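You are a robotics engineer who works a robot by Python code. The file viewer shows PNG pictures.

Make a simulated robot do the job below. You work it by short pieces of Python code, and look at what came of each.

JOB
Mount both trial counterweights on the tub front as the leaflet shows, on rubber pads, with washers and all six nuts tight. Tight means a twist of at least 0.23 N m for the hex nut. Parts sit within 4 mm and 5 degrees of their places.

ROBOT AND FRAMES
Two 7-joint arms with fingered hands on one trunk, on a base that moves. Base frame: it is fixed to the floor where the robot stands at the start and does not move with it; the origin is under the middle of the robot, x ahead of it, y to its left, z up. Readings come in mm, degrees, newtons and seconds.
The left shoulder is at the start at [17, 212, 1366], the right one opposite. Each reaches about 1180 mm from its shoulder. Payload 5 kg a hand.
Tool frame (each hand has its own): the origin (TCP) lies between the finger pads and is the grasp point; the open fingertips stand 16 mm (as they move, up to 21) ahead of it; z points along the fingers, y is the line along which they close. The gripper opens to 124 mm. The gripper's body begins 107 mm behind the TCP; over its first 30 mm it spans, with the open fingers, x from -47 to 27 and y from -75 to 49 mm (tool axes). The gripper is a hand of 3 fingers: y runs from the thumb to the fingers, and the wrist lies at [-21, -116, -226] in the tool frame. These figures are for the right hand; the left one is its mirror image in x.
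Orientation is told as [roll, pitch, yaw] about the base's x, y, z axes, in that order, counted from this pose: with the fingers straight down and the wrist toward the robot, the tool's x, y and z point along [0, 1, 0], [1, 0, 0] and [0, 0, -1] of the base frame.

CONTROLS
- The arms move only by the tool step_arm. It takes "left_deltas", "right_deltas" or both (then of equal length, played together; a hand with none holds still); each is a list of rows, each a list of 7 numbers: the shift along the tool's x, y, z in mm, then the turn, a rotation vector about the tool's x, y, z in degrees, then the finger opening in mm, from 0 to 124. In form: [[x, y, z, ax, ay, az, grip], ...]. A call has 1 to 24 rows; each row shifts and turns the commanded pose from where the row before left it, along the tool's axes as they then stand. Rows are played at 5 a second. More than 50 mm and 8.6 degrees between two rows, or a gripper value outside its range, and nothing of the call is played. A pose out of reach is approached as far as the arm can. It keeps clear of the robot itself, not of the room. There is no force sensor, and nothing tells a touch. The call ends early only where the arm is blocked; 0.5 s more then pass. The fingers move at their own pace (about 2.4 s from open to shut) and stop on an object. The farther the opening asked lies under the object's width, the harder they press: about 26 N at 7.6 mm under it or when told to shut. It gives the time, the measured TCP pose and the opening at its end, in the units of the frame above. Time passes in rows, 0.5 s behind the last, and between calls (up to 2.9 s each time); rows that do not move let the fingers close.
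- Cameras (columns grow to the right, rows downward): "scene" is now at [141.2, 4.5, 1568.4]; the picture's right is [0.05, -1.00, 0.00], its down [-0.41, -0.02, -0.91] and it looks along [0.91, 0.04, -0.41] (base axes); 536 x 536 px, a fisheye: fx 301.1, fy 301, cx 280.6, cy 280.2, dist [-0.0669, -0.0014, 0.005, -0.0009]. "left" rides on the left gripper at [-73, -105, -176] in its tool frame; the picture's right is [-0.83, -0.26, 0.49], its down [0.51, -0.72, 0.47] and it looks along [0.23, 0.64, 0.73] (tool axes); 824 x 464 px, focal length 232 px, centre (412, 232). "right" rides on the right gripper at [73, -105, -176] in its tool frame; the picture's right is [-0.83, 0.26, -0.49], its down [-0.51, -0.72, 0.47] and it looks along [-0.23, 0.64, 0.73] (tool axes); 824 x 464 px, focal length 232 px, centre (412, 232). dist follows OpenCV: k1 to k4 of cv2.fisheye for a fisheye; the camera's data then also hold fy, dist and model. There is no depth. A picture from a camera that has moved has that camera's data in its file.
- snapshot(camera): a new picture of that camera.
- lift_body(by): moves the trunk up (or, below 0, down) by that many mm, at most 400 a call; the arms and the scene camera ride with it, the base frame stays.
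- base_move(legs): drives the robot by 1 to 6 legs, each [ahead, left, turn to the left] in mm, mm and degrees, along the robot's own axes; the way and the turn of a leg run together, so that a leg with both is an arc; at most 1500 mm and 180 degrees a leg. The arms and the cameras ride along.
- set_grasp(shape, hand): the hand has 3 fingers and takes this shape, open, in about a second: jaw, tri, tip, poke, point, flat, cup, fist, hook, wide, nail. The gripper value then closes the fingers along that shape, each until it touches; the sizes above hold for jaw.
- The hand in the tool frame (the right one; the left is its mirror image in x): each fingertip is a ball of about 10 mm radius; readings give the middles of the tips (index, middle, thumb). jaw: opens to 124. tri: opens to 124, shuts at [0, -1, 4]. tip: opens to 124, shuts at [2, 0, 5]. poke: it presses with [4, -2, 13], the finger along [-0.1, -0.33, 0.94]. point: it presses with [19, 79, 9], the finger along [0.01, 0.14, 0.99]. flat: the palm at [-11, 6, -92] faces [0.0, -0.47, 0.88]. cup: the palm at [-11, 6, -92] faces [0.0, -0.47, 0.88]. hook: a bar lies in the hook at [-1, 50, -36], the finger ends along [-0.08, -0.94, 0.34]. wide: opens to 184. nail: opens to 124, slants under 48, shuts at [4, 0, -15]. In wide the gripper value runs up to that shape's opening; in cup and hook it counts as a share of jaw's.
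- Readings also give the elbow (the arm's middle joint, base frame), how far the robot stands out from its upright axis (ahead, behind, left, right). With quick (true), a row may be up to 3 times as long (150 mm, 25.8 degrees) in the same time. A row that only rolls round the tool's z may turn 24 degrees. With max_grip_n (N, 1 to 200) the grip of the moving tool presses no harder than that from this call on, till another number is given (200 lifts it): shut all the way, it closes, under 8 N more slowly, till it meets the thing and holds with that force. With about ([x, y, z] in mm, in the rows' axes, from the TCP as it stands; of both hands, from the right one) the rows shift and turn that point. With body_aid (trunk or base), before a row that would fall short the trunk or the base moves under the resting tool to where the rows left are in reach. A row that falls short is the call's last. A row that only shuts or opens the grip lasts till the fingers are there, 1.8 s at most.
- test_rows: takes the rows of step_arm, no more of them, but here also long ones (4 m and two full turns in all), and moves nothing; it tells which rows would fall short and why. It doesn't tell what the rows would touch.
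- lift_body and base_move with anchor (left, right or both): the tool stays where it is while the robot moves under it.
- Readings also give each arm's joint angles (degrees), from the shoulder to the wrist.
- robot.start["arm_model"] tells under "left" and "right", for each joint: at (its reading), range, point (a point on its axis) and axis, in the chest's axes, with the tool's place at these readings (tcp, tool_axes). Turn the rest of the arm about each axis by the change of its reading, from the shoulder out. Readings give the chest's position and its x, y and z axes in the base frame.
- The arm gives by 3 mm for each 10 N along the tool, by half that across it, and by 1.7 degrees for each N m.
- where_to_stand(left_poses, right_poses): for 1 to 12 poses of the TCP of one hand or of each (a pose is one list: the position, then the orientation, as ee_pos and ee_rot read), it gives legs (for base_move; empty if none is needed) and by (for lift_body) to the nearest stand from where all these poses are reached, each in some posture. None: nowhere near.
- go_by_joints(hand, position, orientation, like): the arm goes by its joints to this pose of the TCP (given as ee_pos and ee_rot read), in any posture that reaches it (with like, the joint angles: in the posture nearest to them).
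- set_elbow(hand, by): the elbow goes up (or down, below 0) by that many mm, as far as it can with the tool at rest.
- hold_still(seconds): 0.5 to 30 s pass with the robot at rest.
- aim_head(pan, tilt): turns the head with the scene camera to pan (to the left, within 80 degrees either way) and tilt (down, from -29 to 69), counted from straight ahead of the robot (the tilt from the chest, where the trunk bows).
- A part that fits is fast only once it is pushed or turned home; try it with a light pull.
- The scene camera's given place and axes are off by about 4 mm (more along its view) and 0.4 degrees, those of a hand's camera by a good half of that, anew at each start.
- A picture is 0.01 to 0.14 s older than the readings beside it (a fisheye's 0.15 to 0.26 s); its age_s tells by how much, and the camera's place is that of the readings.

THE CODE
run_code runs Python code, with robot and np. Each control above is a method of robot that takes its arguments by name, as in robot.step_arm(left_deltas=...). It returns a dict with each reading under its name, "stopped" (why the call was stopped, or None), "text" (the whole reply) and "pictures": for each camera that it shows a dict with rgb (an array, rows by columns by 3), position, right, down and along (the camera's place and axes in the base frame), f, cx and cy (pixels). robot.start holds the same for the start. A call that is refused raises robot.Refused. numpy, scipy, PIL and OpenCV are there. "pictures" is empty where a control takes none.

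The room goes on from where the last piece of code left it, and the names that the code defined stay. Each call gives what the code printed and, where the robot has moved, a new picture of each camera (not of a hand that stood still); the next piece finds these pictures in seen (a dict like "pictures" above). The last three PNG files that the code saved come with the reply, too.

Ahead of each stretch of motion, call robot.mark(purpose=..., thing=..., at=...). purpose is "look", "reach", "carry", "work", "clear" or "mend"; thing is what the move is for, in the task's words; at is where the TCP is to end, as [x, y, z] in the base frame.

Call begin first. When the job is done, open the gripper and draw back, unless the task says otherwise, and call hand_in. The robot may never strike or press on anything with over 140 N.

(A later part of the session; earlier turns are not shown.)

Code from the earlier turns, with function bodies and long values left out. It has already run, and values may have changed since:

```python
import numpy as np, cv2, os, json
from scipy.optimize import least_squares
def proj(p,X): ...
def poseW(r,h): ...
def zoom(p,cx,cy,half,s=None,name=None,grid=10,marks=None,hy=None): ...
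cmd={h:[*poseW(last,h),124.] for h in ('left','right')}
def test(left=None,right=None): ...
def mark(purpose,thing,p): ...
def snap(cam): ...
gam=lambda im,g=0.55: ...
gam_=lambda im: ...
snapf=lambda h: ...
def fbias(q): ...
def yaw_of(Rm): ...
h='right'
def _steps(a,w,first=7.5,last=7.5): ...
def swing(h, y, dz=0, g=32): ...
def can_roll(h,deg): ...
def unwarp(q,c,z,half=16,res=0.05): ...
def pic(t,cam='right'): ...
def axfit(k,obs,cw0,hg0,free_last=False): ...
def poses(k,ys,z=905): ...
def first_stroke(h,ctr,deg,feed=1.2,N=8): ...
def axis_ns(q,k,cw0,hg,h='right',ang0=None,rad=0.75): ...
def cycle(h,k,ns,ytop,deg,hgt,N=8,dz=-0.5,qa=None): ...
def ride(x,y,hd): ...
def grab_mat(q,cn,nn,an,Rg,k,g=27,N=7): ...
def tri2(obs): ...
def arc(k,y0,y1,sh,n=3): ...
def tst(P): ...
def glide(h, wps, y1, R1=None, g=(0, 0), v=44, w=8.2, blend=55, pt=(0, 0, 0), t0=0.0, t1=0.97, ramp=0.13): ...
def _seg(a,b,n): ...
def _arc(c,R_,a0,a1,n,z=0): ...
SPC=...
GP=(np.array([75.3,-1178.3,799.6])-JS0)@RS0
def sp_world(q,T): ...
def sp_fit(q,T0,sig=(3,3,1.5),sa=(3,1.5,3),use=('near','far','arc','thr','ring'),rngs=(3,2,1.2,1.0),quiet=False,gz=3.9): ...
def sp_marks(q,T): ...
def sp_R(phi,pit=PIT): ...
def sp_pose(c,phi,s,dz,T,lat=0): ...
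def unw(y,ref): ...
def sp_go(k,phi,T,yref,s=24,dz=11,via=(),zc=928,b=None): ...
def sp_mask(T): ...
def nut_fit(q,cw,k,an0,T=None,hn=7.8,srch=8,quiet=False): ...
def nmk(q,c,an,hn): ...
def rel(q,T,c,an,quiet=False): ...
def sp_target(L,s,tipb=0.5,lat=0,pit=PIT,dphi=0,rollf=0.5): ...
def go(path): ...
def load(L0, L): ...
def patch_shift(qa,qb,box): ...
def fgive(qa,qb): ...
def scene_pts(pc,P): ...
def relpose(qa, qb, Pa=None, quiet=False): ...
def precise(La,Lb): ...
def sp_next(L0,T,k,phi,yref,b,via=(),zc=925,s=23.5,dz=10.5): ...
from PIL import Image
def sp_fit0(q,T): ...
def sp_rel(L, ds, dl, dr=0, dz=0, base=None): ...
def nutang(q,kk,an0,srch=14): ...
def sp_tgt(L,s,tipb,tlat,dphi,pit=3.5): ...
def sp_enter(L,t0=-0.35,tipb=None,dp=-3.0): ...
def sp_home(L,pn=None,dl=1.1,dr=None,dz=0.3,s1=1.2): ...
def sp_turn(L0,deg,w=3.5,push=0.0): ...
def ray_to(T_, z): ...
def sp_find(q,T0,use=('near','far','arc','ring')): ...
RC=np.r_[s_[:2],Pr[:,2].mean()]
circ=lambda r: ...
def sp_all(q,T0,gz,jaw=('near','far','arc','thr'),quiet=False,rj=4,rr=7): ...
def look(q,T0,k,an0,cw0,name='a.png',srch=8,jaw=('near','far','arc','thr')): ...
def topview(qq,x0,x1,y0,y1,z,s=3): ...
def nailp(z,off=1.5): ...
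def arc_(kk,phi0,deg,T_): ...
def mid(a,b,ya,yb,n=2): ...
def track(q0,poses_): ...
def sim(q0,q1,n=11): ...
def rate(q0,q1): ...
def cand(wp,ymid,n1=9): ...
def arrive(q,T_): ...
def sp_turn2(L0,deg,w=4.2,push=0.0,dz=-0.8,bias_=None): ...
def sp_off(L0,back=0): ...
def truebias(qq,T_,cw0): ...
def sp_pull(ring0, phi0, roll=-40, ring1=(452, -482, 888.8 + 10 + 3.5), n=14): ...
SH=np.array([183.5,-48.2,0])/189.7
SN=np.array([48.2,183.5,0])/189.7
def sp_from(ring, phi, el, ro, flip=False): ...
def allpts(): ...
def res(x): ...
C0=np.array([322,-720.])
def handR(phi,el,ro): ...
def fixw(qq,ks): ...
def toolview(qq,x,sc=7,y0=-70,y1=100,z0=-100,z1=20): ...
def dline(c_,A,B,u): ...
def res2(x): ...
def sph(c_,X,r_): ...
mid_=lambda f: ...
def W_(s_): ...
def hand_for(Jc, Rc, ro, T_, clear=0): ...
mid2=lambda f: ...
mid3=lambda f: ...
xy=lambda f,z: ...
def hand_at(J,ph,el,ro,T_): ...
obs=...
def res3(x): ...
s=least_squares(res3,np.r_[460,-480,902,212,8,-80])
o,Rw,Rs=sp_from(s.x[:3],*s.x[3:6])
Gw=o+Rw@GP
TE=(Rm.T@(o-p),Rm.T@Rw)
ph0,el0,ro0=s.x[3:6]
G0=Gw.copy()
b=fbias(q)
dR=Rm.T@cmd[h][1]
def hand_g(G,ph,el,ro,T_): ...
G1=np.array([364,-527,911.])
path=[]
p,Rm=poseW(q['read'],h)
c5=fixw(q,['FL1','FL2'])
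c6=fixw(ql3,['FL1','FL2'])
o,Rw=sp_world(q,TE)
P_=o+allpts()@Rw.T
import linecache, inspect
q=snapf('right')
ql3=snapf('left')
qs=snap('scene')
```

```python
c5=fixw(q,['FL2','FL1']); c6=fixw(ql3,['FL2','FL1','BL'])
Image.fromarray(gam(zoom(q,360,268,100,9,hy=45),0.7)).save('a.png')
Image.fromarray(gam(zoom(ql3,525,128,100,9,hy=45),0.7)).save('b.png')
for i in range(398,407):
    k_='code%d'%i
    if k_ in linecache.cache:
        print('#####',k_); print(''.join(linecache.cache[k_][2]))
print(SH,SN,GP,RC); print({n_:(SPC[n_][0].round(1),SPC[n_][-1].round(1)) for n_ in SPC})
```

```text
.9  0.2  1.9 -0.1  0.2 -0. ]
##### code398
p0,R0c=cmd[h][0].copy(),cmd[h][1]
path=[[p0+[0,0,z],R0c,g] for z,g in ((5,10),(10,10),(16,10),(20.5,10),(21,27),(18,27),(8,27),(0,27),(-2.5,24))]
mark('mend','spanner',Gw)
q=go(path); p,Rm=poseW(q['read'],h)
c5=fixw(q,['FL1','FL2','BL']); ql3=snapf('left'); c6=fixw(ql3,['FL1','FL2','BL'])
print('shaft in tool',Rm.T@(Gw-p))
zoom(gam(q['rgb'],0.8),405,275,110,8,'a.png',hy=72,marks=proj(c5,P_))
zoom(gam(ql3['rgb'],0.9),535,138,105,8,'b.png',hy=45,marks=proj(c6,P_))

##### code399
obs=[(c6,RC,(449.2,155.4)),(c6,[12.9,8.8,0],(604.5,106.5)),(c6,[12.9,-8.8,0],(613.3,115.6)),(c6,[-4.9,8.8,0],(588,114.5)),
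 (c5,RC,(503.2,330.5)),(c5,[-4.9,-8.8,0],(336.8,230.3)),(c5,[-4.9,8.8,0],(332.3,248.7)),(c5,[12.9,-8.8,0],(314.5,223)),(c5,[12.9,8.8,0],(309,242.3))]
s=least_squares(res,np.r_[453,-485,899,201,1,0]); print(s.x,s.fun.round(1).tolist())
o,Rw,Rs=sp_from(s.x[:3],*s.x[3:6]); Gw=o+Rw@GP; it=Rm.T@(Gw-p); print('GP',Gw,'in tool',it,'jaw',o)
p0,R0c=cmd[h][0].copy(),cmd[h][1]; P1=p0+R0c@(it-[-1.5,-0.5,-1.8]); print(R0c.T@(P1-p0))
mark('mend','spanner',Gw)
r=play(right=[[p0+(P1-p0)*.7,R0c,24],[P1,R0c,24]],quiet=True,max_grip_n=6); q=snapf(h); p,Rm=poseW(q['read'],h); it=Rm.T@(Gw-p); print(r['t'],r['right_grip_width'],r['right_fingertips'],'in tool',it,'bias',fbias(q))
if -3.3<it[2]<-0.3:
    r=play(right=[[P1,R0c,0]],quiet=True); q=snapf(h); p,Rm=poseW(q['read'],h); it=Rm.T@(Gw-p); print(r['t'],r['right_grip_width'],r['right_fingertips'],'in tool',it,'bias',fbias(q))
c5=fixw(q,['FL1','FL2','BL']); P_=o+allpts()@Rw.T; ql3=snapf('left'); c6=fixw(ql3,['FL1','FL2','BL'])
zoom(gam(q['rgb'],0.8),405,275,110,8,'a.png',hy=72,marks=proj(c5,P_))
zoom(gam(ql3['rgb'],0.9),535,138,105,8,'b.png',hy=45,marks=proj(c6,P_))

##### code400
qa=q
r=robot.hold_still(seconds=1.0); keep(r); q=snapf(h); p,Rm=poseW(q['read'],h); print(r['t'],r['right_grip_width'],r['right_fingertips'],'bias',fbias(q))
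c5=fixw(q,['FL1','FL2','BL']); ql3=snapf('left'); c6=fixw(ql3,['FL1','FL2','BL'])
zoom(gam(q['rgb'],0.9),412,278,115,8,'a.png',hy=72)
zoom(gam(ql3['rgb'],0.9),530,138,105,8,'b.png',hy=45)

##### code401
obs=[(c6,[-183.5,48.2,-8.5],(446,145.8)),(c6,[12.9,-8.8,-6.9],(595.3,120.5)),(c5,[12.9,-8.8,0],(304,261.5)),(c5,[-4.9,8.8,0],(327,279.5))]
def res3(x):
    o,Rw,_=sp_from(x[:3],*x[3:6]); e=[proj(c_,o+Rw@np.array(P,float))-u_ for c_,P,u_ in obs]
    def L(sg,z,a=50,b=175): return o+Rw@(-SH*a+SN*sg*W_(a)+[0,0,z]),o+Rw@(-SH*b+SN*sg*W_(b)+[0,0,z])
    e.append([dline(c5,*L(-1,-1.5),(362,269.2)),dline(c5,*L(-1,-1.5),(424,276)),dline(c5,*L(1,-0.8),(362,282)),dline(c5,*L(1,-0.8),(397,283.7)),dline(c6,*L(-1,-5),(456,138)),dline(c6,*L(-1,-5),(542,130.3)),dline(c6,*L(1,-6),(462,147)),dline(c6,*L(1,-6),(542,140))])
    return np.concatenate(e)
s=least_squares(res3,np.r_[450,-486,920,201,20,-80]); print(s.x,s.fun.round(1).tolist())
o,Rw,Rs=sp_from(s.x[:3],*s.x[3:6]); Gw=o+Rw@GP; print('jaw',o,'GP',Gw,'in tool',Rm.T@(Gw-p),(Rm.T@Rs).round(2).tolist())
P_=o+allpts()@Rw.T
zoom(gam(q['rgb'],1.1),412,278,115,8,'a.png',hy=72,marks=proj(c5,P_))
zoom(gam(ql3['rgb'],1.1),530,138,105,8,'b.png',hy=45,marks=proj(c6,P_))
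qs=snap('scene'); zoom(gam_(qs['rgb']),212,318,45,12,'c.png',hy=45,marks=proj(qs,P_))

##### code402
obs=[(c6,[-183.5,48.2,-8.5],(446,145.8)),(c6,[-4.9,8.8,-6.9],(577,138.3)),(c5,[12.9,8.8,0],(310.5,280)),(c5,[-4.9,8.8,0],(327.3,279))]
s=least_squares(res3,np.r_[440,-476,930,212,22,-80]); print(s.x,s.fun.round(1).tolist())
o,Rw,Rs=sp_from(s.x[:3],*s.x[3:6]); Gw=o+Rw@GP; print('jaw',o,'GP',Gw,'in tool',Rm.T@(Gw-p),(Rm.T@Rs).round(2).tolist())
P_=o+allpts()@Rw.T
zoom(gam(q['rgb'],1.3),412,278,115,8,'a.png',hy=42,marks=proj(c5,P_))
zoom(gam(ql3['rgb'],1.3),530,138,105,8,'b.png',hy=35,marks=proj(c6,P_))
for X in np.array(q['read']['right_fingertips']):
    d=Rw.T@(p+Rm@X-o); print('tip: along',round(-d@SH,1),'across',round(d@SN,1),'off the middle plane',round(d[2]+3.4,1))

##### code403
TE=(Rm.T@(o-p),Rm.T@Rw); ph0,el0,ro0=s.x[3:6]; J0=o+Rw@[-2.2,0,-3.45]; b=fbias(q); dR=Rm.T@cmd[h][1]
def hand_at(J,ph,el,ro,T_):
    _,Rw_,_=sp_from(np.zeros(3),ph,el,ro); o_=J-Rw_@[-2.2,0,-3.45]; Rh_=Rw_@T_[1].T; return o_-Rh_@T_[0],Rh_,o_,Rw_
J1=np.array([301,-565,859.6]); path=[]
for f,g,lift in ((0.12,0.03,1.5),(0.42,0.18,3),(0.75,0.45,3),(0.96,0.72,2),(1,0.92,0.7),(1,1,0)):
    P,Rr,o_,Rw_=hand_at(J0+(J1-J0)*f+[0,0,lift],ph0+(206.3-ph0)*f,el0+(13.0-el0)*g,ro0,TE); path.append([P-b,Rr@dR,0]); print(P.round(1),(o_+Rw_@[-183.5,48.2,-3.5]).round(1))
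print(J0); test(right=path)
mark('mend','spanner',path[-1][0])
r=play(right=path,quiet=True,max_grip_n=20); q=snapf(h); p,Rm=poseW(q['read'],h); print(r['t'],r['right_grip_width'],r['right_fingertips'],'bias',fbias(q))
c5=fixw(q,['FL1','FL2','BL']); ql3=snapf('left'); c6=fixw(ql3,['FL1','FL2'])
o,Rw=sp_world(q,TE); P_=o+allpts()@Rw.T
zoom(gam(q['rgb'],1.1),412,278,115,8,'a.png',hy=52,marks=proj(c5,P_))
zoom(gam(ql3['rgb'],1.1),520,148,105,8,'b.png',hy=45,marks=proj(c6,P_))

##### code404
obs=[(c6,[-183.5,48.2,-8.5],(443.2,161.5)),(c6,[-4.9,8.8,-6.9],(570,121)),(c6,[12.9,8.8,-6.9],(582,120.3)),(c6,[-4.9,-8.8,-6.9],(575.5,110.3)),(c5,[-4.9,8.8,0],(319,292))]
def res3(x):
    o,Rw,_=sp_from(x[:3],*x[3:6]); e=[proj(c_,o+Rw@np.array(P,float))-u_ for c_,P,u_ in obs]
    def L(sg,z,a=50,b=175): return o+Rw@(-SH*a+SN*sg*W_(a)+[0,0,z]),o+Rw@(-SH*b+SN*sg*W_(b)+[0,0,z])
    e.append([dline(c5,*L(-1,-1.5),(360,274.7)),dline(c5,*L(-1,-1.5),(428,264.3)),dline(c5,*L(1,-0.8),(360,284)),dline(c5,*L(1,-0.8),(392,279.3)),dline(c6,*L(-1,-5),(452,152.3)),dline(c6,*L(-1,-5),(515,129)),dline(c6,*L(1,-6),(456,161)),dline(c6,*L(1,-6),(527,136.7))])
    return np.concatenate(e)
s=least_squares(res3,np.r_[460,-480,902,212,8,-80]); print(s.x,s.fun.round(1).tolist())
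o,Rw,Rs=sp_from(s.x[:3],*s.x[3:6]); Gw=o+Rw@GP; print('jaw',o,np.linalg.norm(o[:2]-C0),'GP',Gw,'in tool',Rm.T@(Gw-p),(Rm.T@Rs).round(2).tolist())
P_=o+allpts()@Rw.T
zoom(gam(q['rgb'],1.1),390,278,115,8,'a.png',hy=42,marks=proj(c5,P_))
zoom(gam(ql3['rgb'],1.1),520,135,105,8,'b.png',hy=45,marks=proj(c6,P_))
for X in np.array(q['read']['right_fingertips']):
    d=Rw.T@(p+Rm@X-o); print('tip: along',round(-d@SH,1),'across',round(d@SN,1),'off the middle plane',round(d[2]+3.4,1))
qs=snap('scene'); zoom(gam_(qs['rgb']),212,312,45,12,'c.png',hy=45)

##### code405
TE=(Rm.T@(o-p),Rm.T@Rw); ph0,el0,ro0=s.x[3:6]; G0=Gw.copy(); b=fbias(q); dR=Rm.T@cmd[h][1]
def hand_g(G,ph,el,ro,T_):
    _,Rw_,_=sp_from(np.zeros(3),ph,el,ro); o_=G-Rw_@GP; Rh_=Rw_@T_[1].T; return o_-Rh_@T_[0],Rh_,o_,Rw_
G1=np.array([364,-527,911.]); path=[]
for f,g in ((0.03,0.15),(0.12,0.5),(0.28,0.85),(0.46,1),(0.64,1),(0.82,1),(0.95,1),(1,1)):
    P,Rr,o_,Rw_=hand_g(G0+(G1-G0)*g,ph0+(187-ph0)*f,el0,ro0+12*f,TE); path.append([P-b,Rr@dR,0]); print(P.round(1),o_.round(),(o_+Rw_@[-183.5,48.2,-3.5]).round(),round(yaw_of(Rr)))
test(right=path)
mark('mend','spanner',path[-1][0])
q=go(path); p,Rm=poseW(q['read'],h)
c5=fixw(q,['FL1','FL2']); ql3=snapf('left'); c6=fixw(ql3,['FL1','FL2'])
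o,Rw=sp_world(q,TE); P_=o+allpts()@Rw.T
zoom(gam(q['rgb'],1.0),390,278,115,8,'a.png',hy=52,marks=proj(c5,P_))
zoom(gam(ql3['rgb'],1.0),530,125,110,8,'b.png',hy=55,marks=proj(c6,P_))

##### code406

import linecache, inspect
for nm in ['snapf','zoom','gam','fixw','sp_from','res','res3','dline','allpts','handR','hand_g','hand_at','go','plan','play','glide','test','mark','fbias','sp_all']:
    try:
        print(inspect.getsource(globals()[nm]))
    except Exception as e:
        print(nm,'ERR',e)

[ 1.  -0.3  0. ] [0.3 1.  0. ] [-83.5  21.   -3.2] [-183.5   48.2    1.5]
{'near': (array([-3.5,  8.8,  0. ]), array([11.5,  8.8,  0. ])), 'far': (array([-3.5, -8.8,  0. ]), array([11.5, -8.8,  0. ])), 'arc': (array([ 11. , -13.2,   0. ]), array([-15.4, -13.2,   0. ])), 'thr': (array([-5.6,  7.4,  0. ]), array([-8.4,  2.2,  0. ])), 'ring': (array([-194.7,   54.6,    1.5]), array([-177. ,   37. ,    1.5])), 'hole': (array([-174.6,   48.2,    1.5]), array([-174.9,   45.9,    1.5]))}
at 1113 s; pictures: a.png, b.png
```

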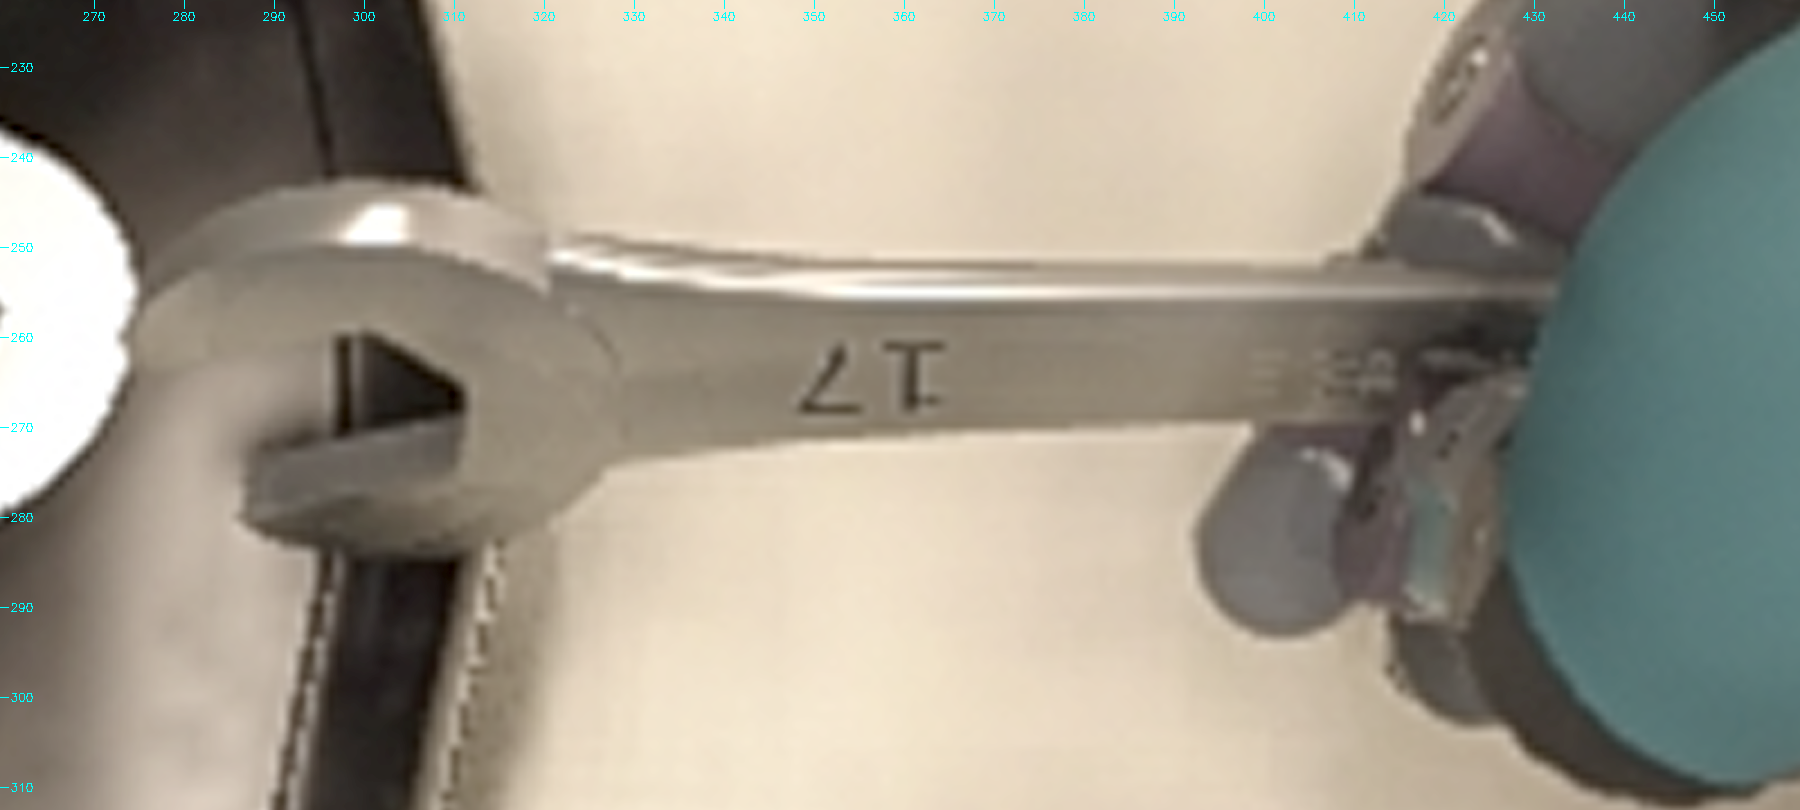

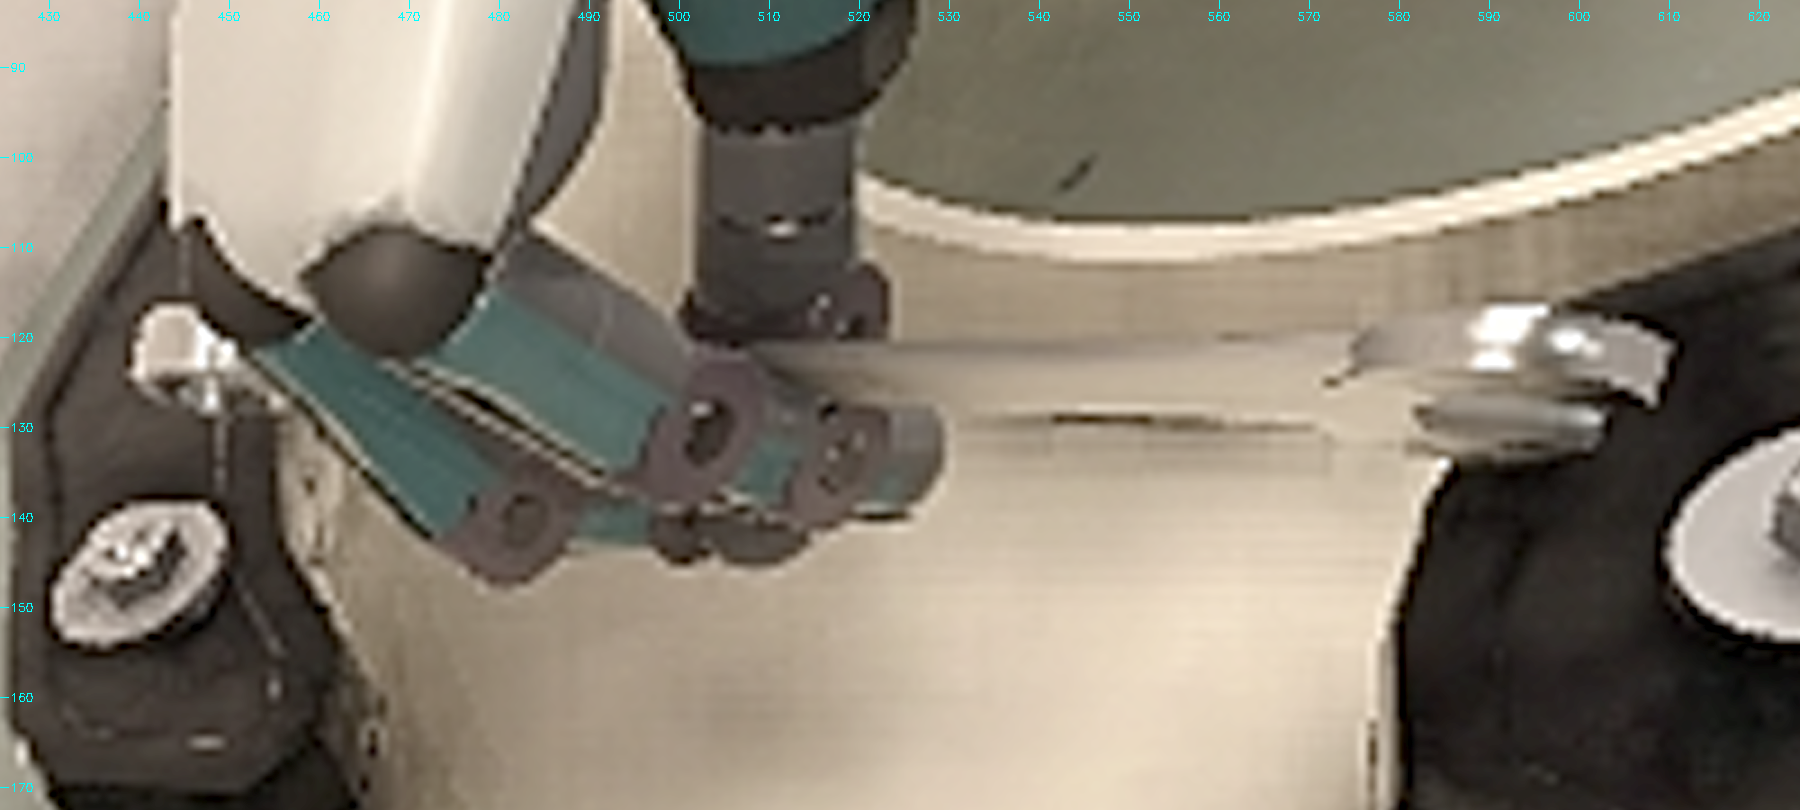

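```python
p,Rm=poseW(q['read'],h)
obs=[(c6,[-183.5,48.2,-3.5],(445,122.5)),(c6,[12.9,-8.8,-6.9],(608.5,127.3)),(c6,[12.9,8.8,-6.9],(602,131.5)),(c5,[-4.9,8.8,0],(310,275.7)),(c5,[-4.9,-8.8,0],(300,259.5)),(c5,[12.9,8.8,0],(286.7,279.3)),(c5,[12.9,-8.8,0],(274.5,264.3))]
def res3(x):
    o,Rw,_=sp_from(x[:3],*x[3:6]); e=[proj(c_,o+Rw@np.array(P,float))-u_ for c_,P,u_ in obs]
    def L(sg,z,a=50,b=175): return o+Rw@(-SH*a+SN*sg*W_(a)+[0,0,z]),o+Rw@(-SH*b+SN*sg*W_(b)+[0,0,z])
    e.append([dline(c5,*L(-1,-0.8),(362,255.5)),dline(c5,*L(-1,-0.8),(424,255.5)),dline(c5,*L(1,-0.8),(362,270.5)),dline(c5,*L(1,-0.8),(397,269.3))])
    return np.concatenate(e)
s=least_squares(res3,np.r_[465,-515,930,185,8,-60]); print(s.x,s.fun.round(1).tolist())
o,Rw,Rs=sp_from(s.x[:3],*s.x[3:6]); Gw=o+Rw@GP; print('jaw',o,np.linalg.norm(o[:2]-C0),'GP',Gw,'in tool',Rm.T@(Gw-p),(Rm.T@Rs).round(2).tolist())
P_=o+allpts()@Rw.T; print('lowest',P_[P_[:,2].argmin()])
zoom(gam(q['rgb'],1.1),380,268,115,8,'a.png',hy=42,marks=proj(c5,P_))
zoom(gam(ql3['rgb'],1.1),525,128,105,8,'b.png',hy=45,marks=proj(c6,P_))
for X in np.array(q['read']['right_fingertips']):
    d=Rw.T@(p+Rm@X-o); print('tip: along',round(-d@SH,1),'across',round(d@SN,1),'off the middle plane',round(d[2]+3.4,1), (p+Rm@X).round(1))
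print(p,Rm.round(2))
```

```text
[ 461.6 -522.2  934.9  181.4    7.4  -62.7] [0.2, 0.1, -0.4, -0.6, -0.9, 0.8, 0.6, -1.6, -0.1, -0.2, -0.5, 0.1, -0.9, 0.5, -0.4, 1.0, -1.8, -0.3]
jaw [ 273.5 -525.5  909.9] 200.40630638976492 GP [ 358.9 -520.2  920.2] in tool [ 15.6   0.8 -32.4] [[0.85, -0.41, -0.33], [-0.42, -0.14, -0.9], [0.32, 0.9, -0.29]]
lowest [ 264.9 -531.2  898.2]
tip: along 78.8 across 32.5 off the middle plane -1.6 [ 355.9 -533.9  889.1]
tip: along 99.4 across 41.6 off the middle plane 7.3 [ 377.1 -545.5  887.8]
tip: along 96.4 across 32.0 off the middle plane -9.5 [ 373.6 -526.3  888.2]
[ 366.  -533.3  887.5] [[-0.9  0.4 -0.2]
 [ 0.5  0.9 -0.2]
 [ 0.1 -0.2 -1. ]]
at 1113 s; pictures: a.png, b.png
```

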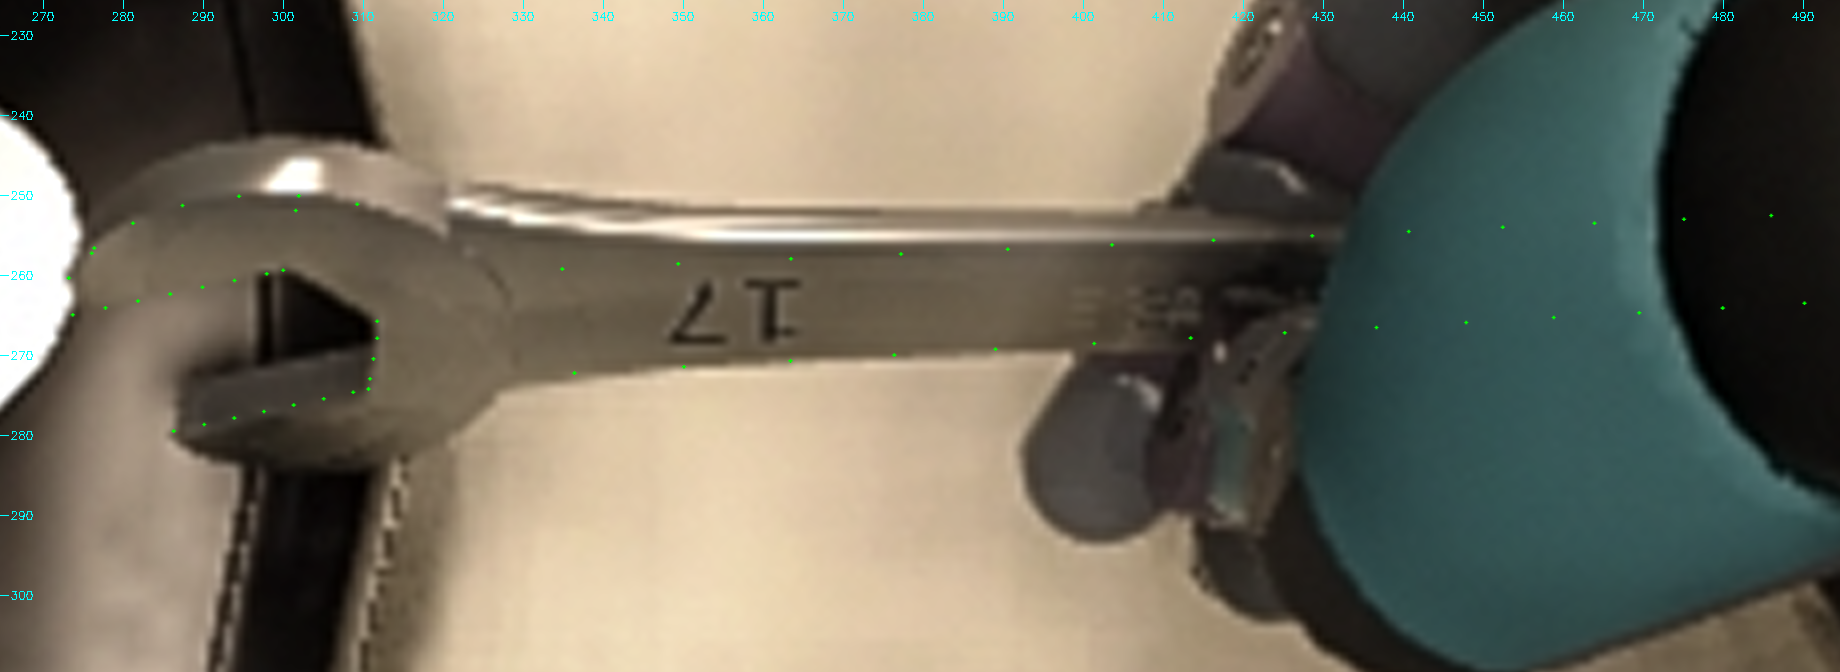

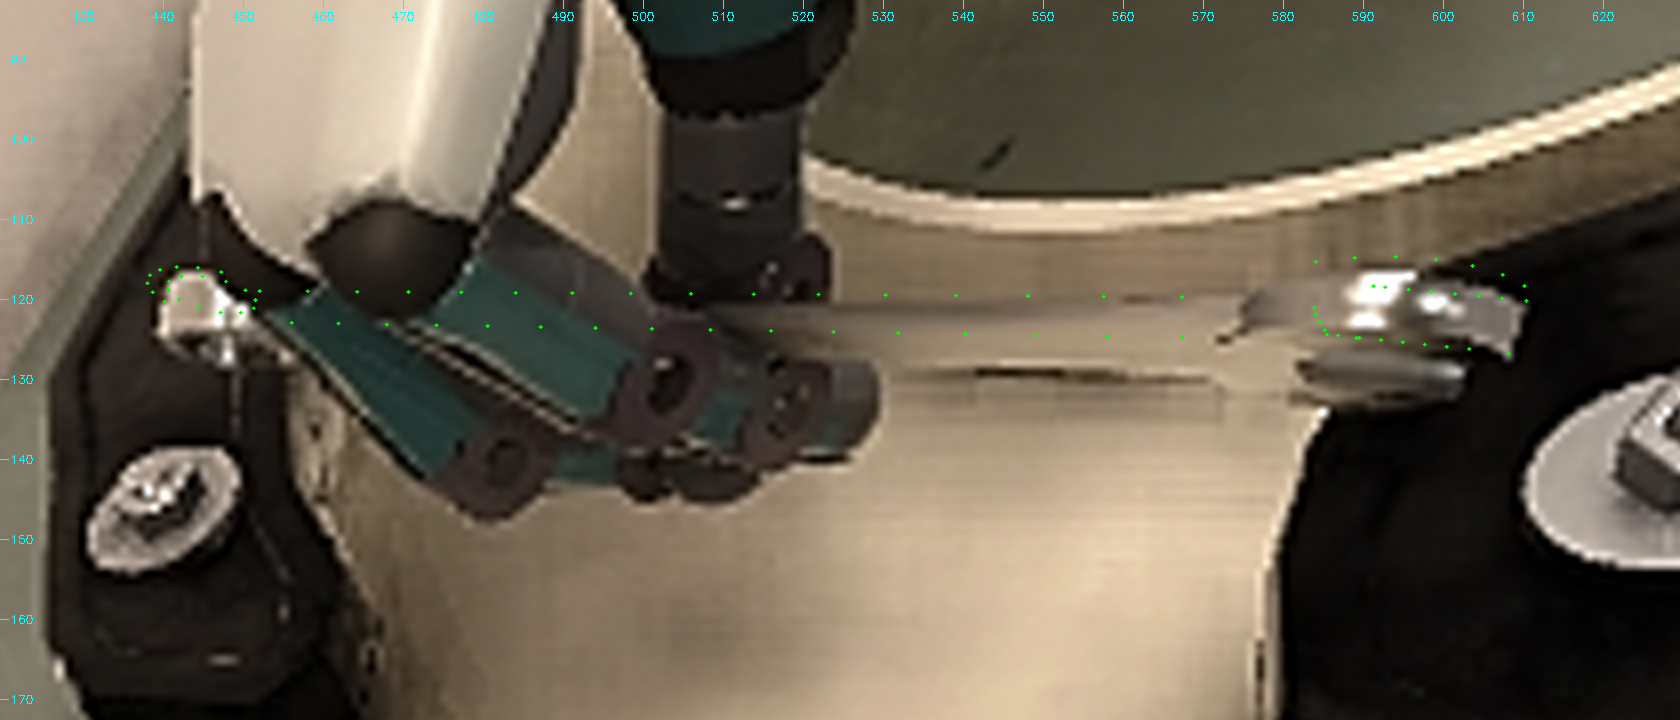

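```python
TE=(Rm.T@(o-p),Rm.T@Rw); ph0,el0,ro0=s.x[3:6]; J0=o+Rw@[-2.2,0,-3.45]; b=fbias(q); dR=Rm.T@cmd[h][1]; print(J0,b)
J1=np.array([272.5,-537,910.5]); path=[]
for f in (0.08,0.3,0.55,0.78,0.94,1):
    P,Rr,o_,Rw_=hand_at(J0+(J1-J0)*f+[0,0,1.5*np.sin(np.pi*f)],ph0+(194-ph0)*f,el0+(-0.5-el0)*f,ro0,TE); path.append([P-b,Rr@dR,0]); Q=o_+allpts()@Rw_.T; print(P.round(1),o_.round(),(o_+Rw_@[-183.5,48.2,-3.5]).round(),round(yaw_of(Rr)),Q[:,2].min().round(1))
t=test(right=path); assert 'every row' in t['text']
mark('mend','spanner',path[-1][0])
q=go(path); p,Rm=poseW(q['read'],h)
c5=fixw(q,['FL1','FL2']); ql3=snapf('left'); c6=fixw(ql3,['FL1','FL2','BL'])
o,Rw=sp_world(q,TE); P_=o+allpts()@Rw.T
zoom(gam(q['rgb'],1.0),390,268,115,8,'a.png',hy=52,marks=proj(c5,P_))
zoom(gam(ql3['rgb'],1.0),530,135,110,8,'b.png',hy=55,marks=proj(c6,P_))
```

```text
[ 275.7 -522.2  909.1] [ 0.5  1.4 -0. ]
[ 365.7 -532.9  887. ] [ 273. -527.  910.] [ 462. -516.  931.] 65 898.8
[ 364.6 -531.8  885.4] [ 273. -530.  912.] [ 461. -510.  927.] 68 900.3
[ 363.1 -530.7  883. ] [ 272. -534.  912.] [ 459. -503.  921.] 72 901.3
[ 361.3 -529.8  880. ] [ 272. -537.  912.] [ 457. -497.  915.] 75 901.5
[ 359.9 -529.3  877.7] [ 271. -540.  912.] [ 455. -493.  910.] 77 901.3
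[ 359.4 -529.1  876.8] [ 271. -541.  912.] [ 455. -492.  908.] 78 901.2
6 rows: every row is in reach
right fingertips at the last pose, as now bent (base frame): [[1166.0, -278.0, 880.0], [1186.0, -267.0, 877.0], [1169.0, -260.0, 877.0]]
t 1115.1 yaw 78.3 g 0.0 [[8.9, 1.9, 4.5], [-15.4, -6.0, -0.5], [-1.8, 3.8, -1.0]] bias [ 2.1 -0.1  0.4] dyaw -0.33
right FL1 [ 0.3  0.6 -0. ]
right FL2 [-0.1  0.7  0. ]
[ 0.2 -0.6  0.2 -0.1  0.  -0.1]
left FL1 [ 3.  3. -0.]
left FL2 [ 2.1  2.6 -0. ]
left BL [ 0.4  2.  -0. ]
[-1.3  0.1  1.5 -0.1  0.1 -0.1]
at 1115 s; pictures: scene, right, a.png, b.png
```

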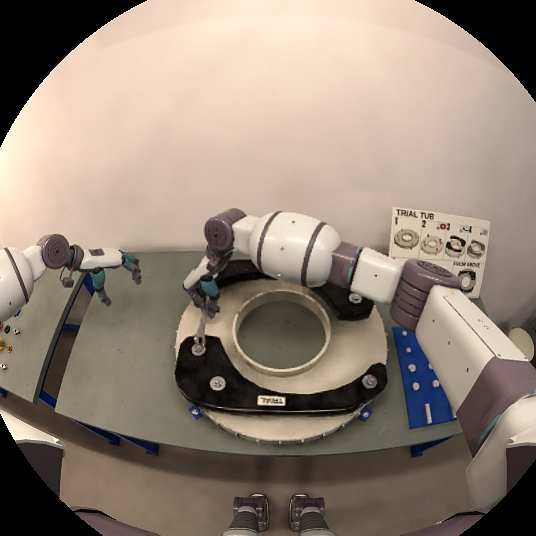

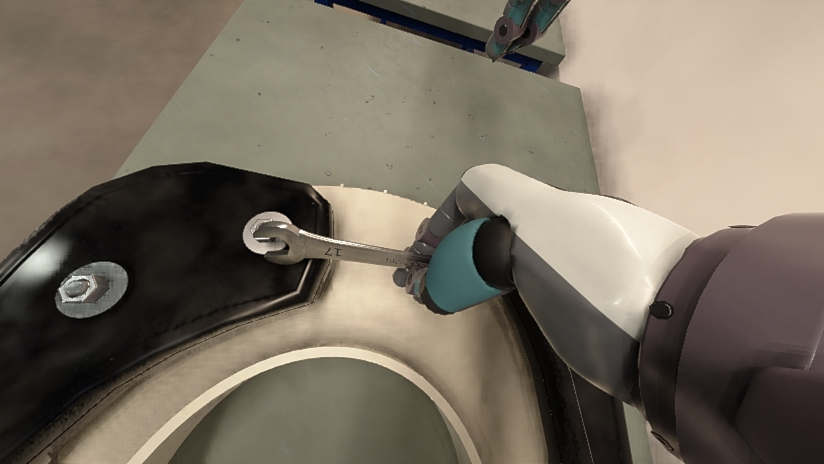

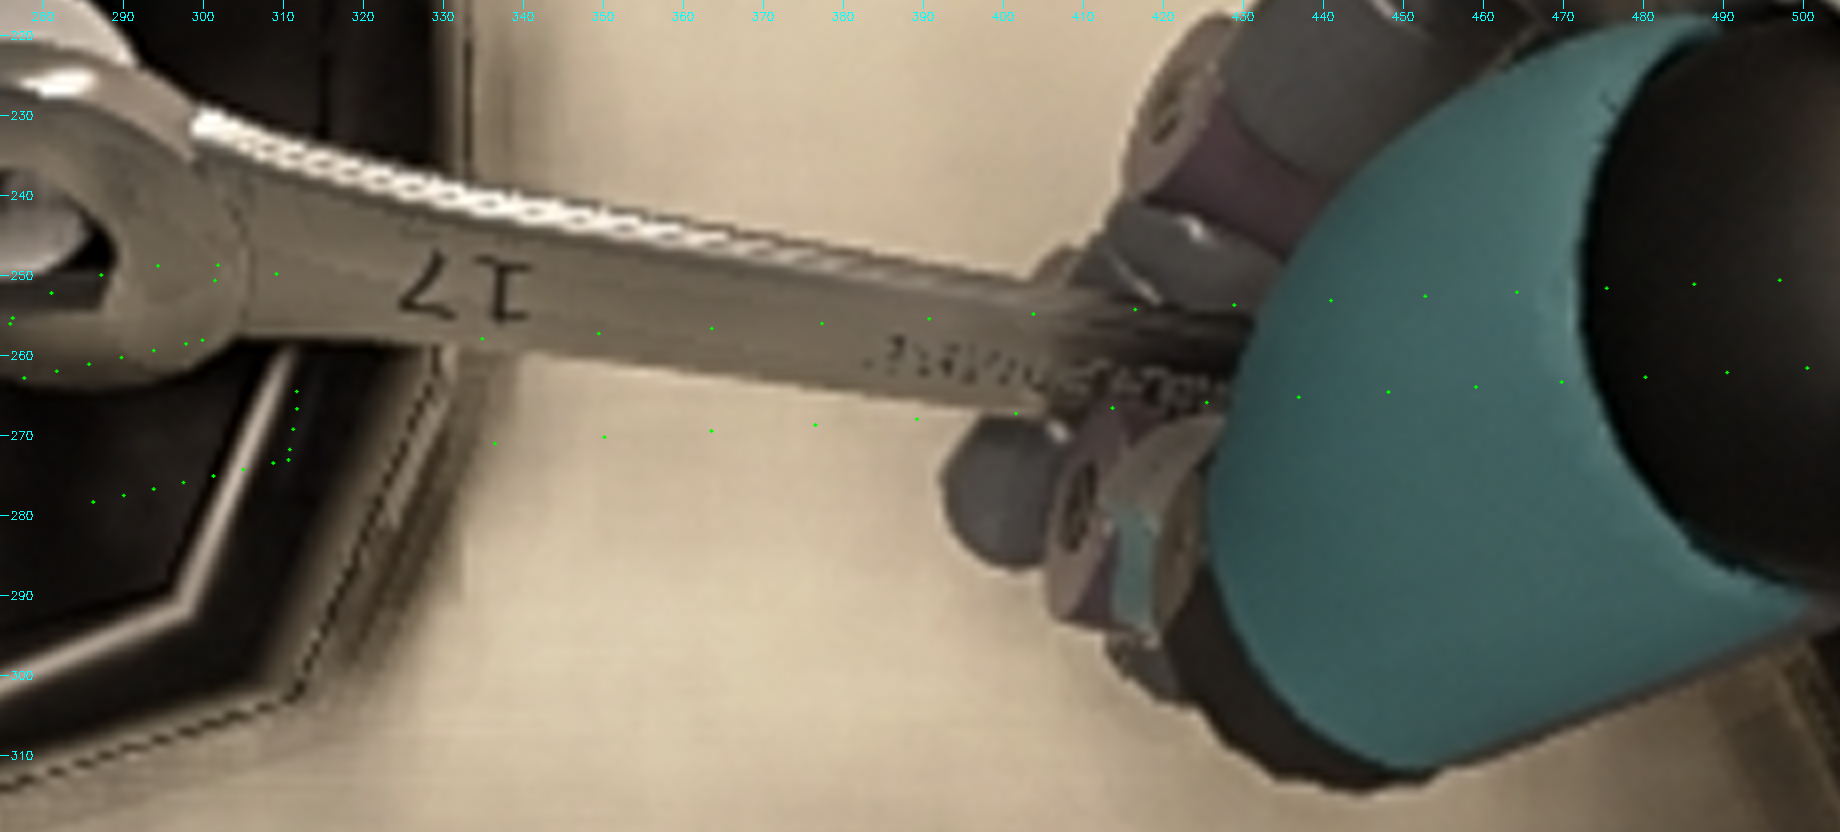

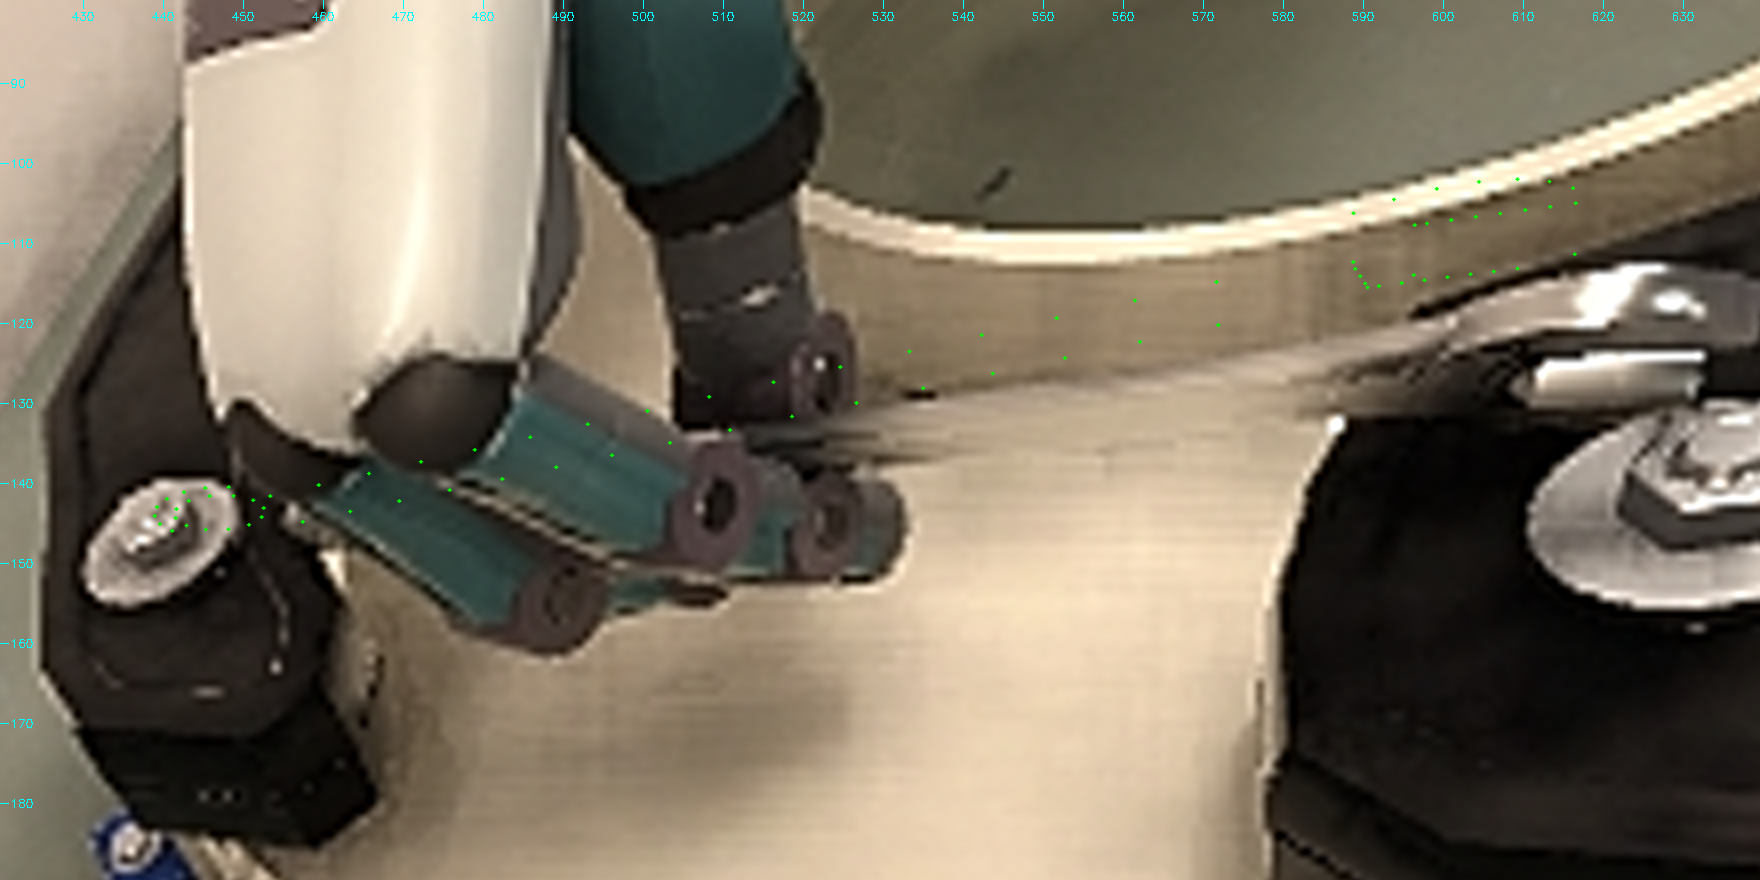

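```python
zoom(gam(q['rgb'],0.8),345,250,100,9,'a.png',hy=45)
zoom(gam(ql3['rgb'],0.8),550,135,110,8,'b.png',hy=40)
qs=snap('scene'); zoom(gam_(qs['rgb']),208,315,48,10,'c.png',hy=48)
```

```text
at 1115 s; pictures: a.png, b.png, c.png
```

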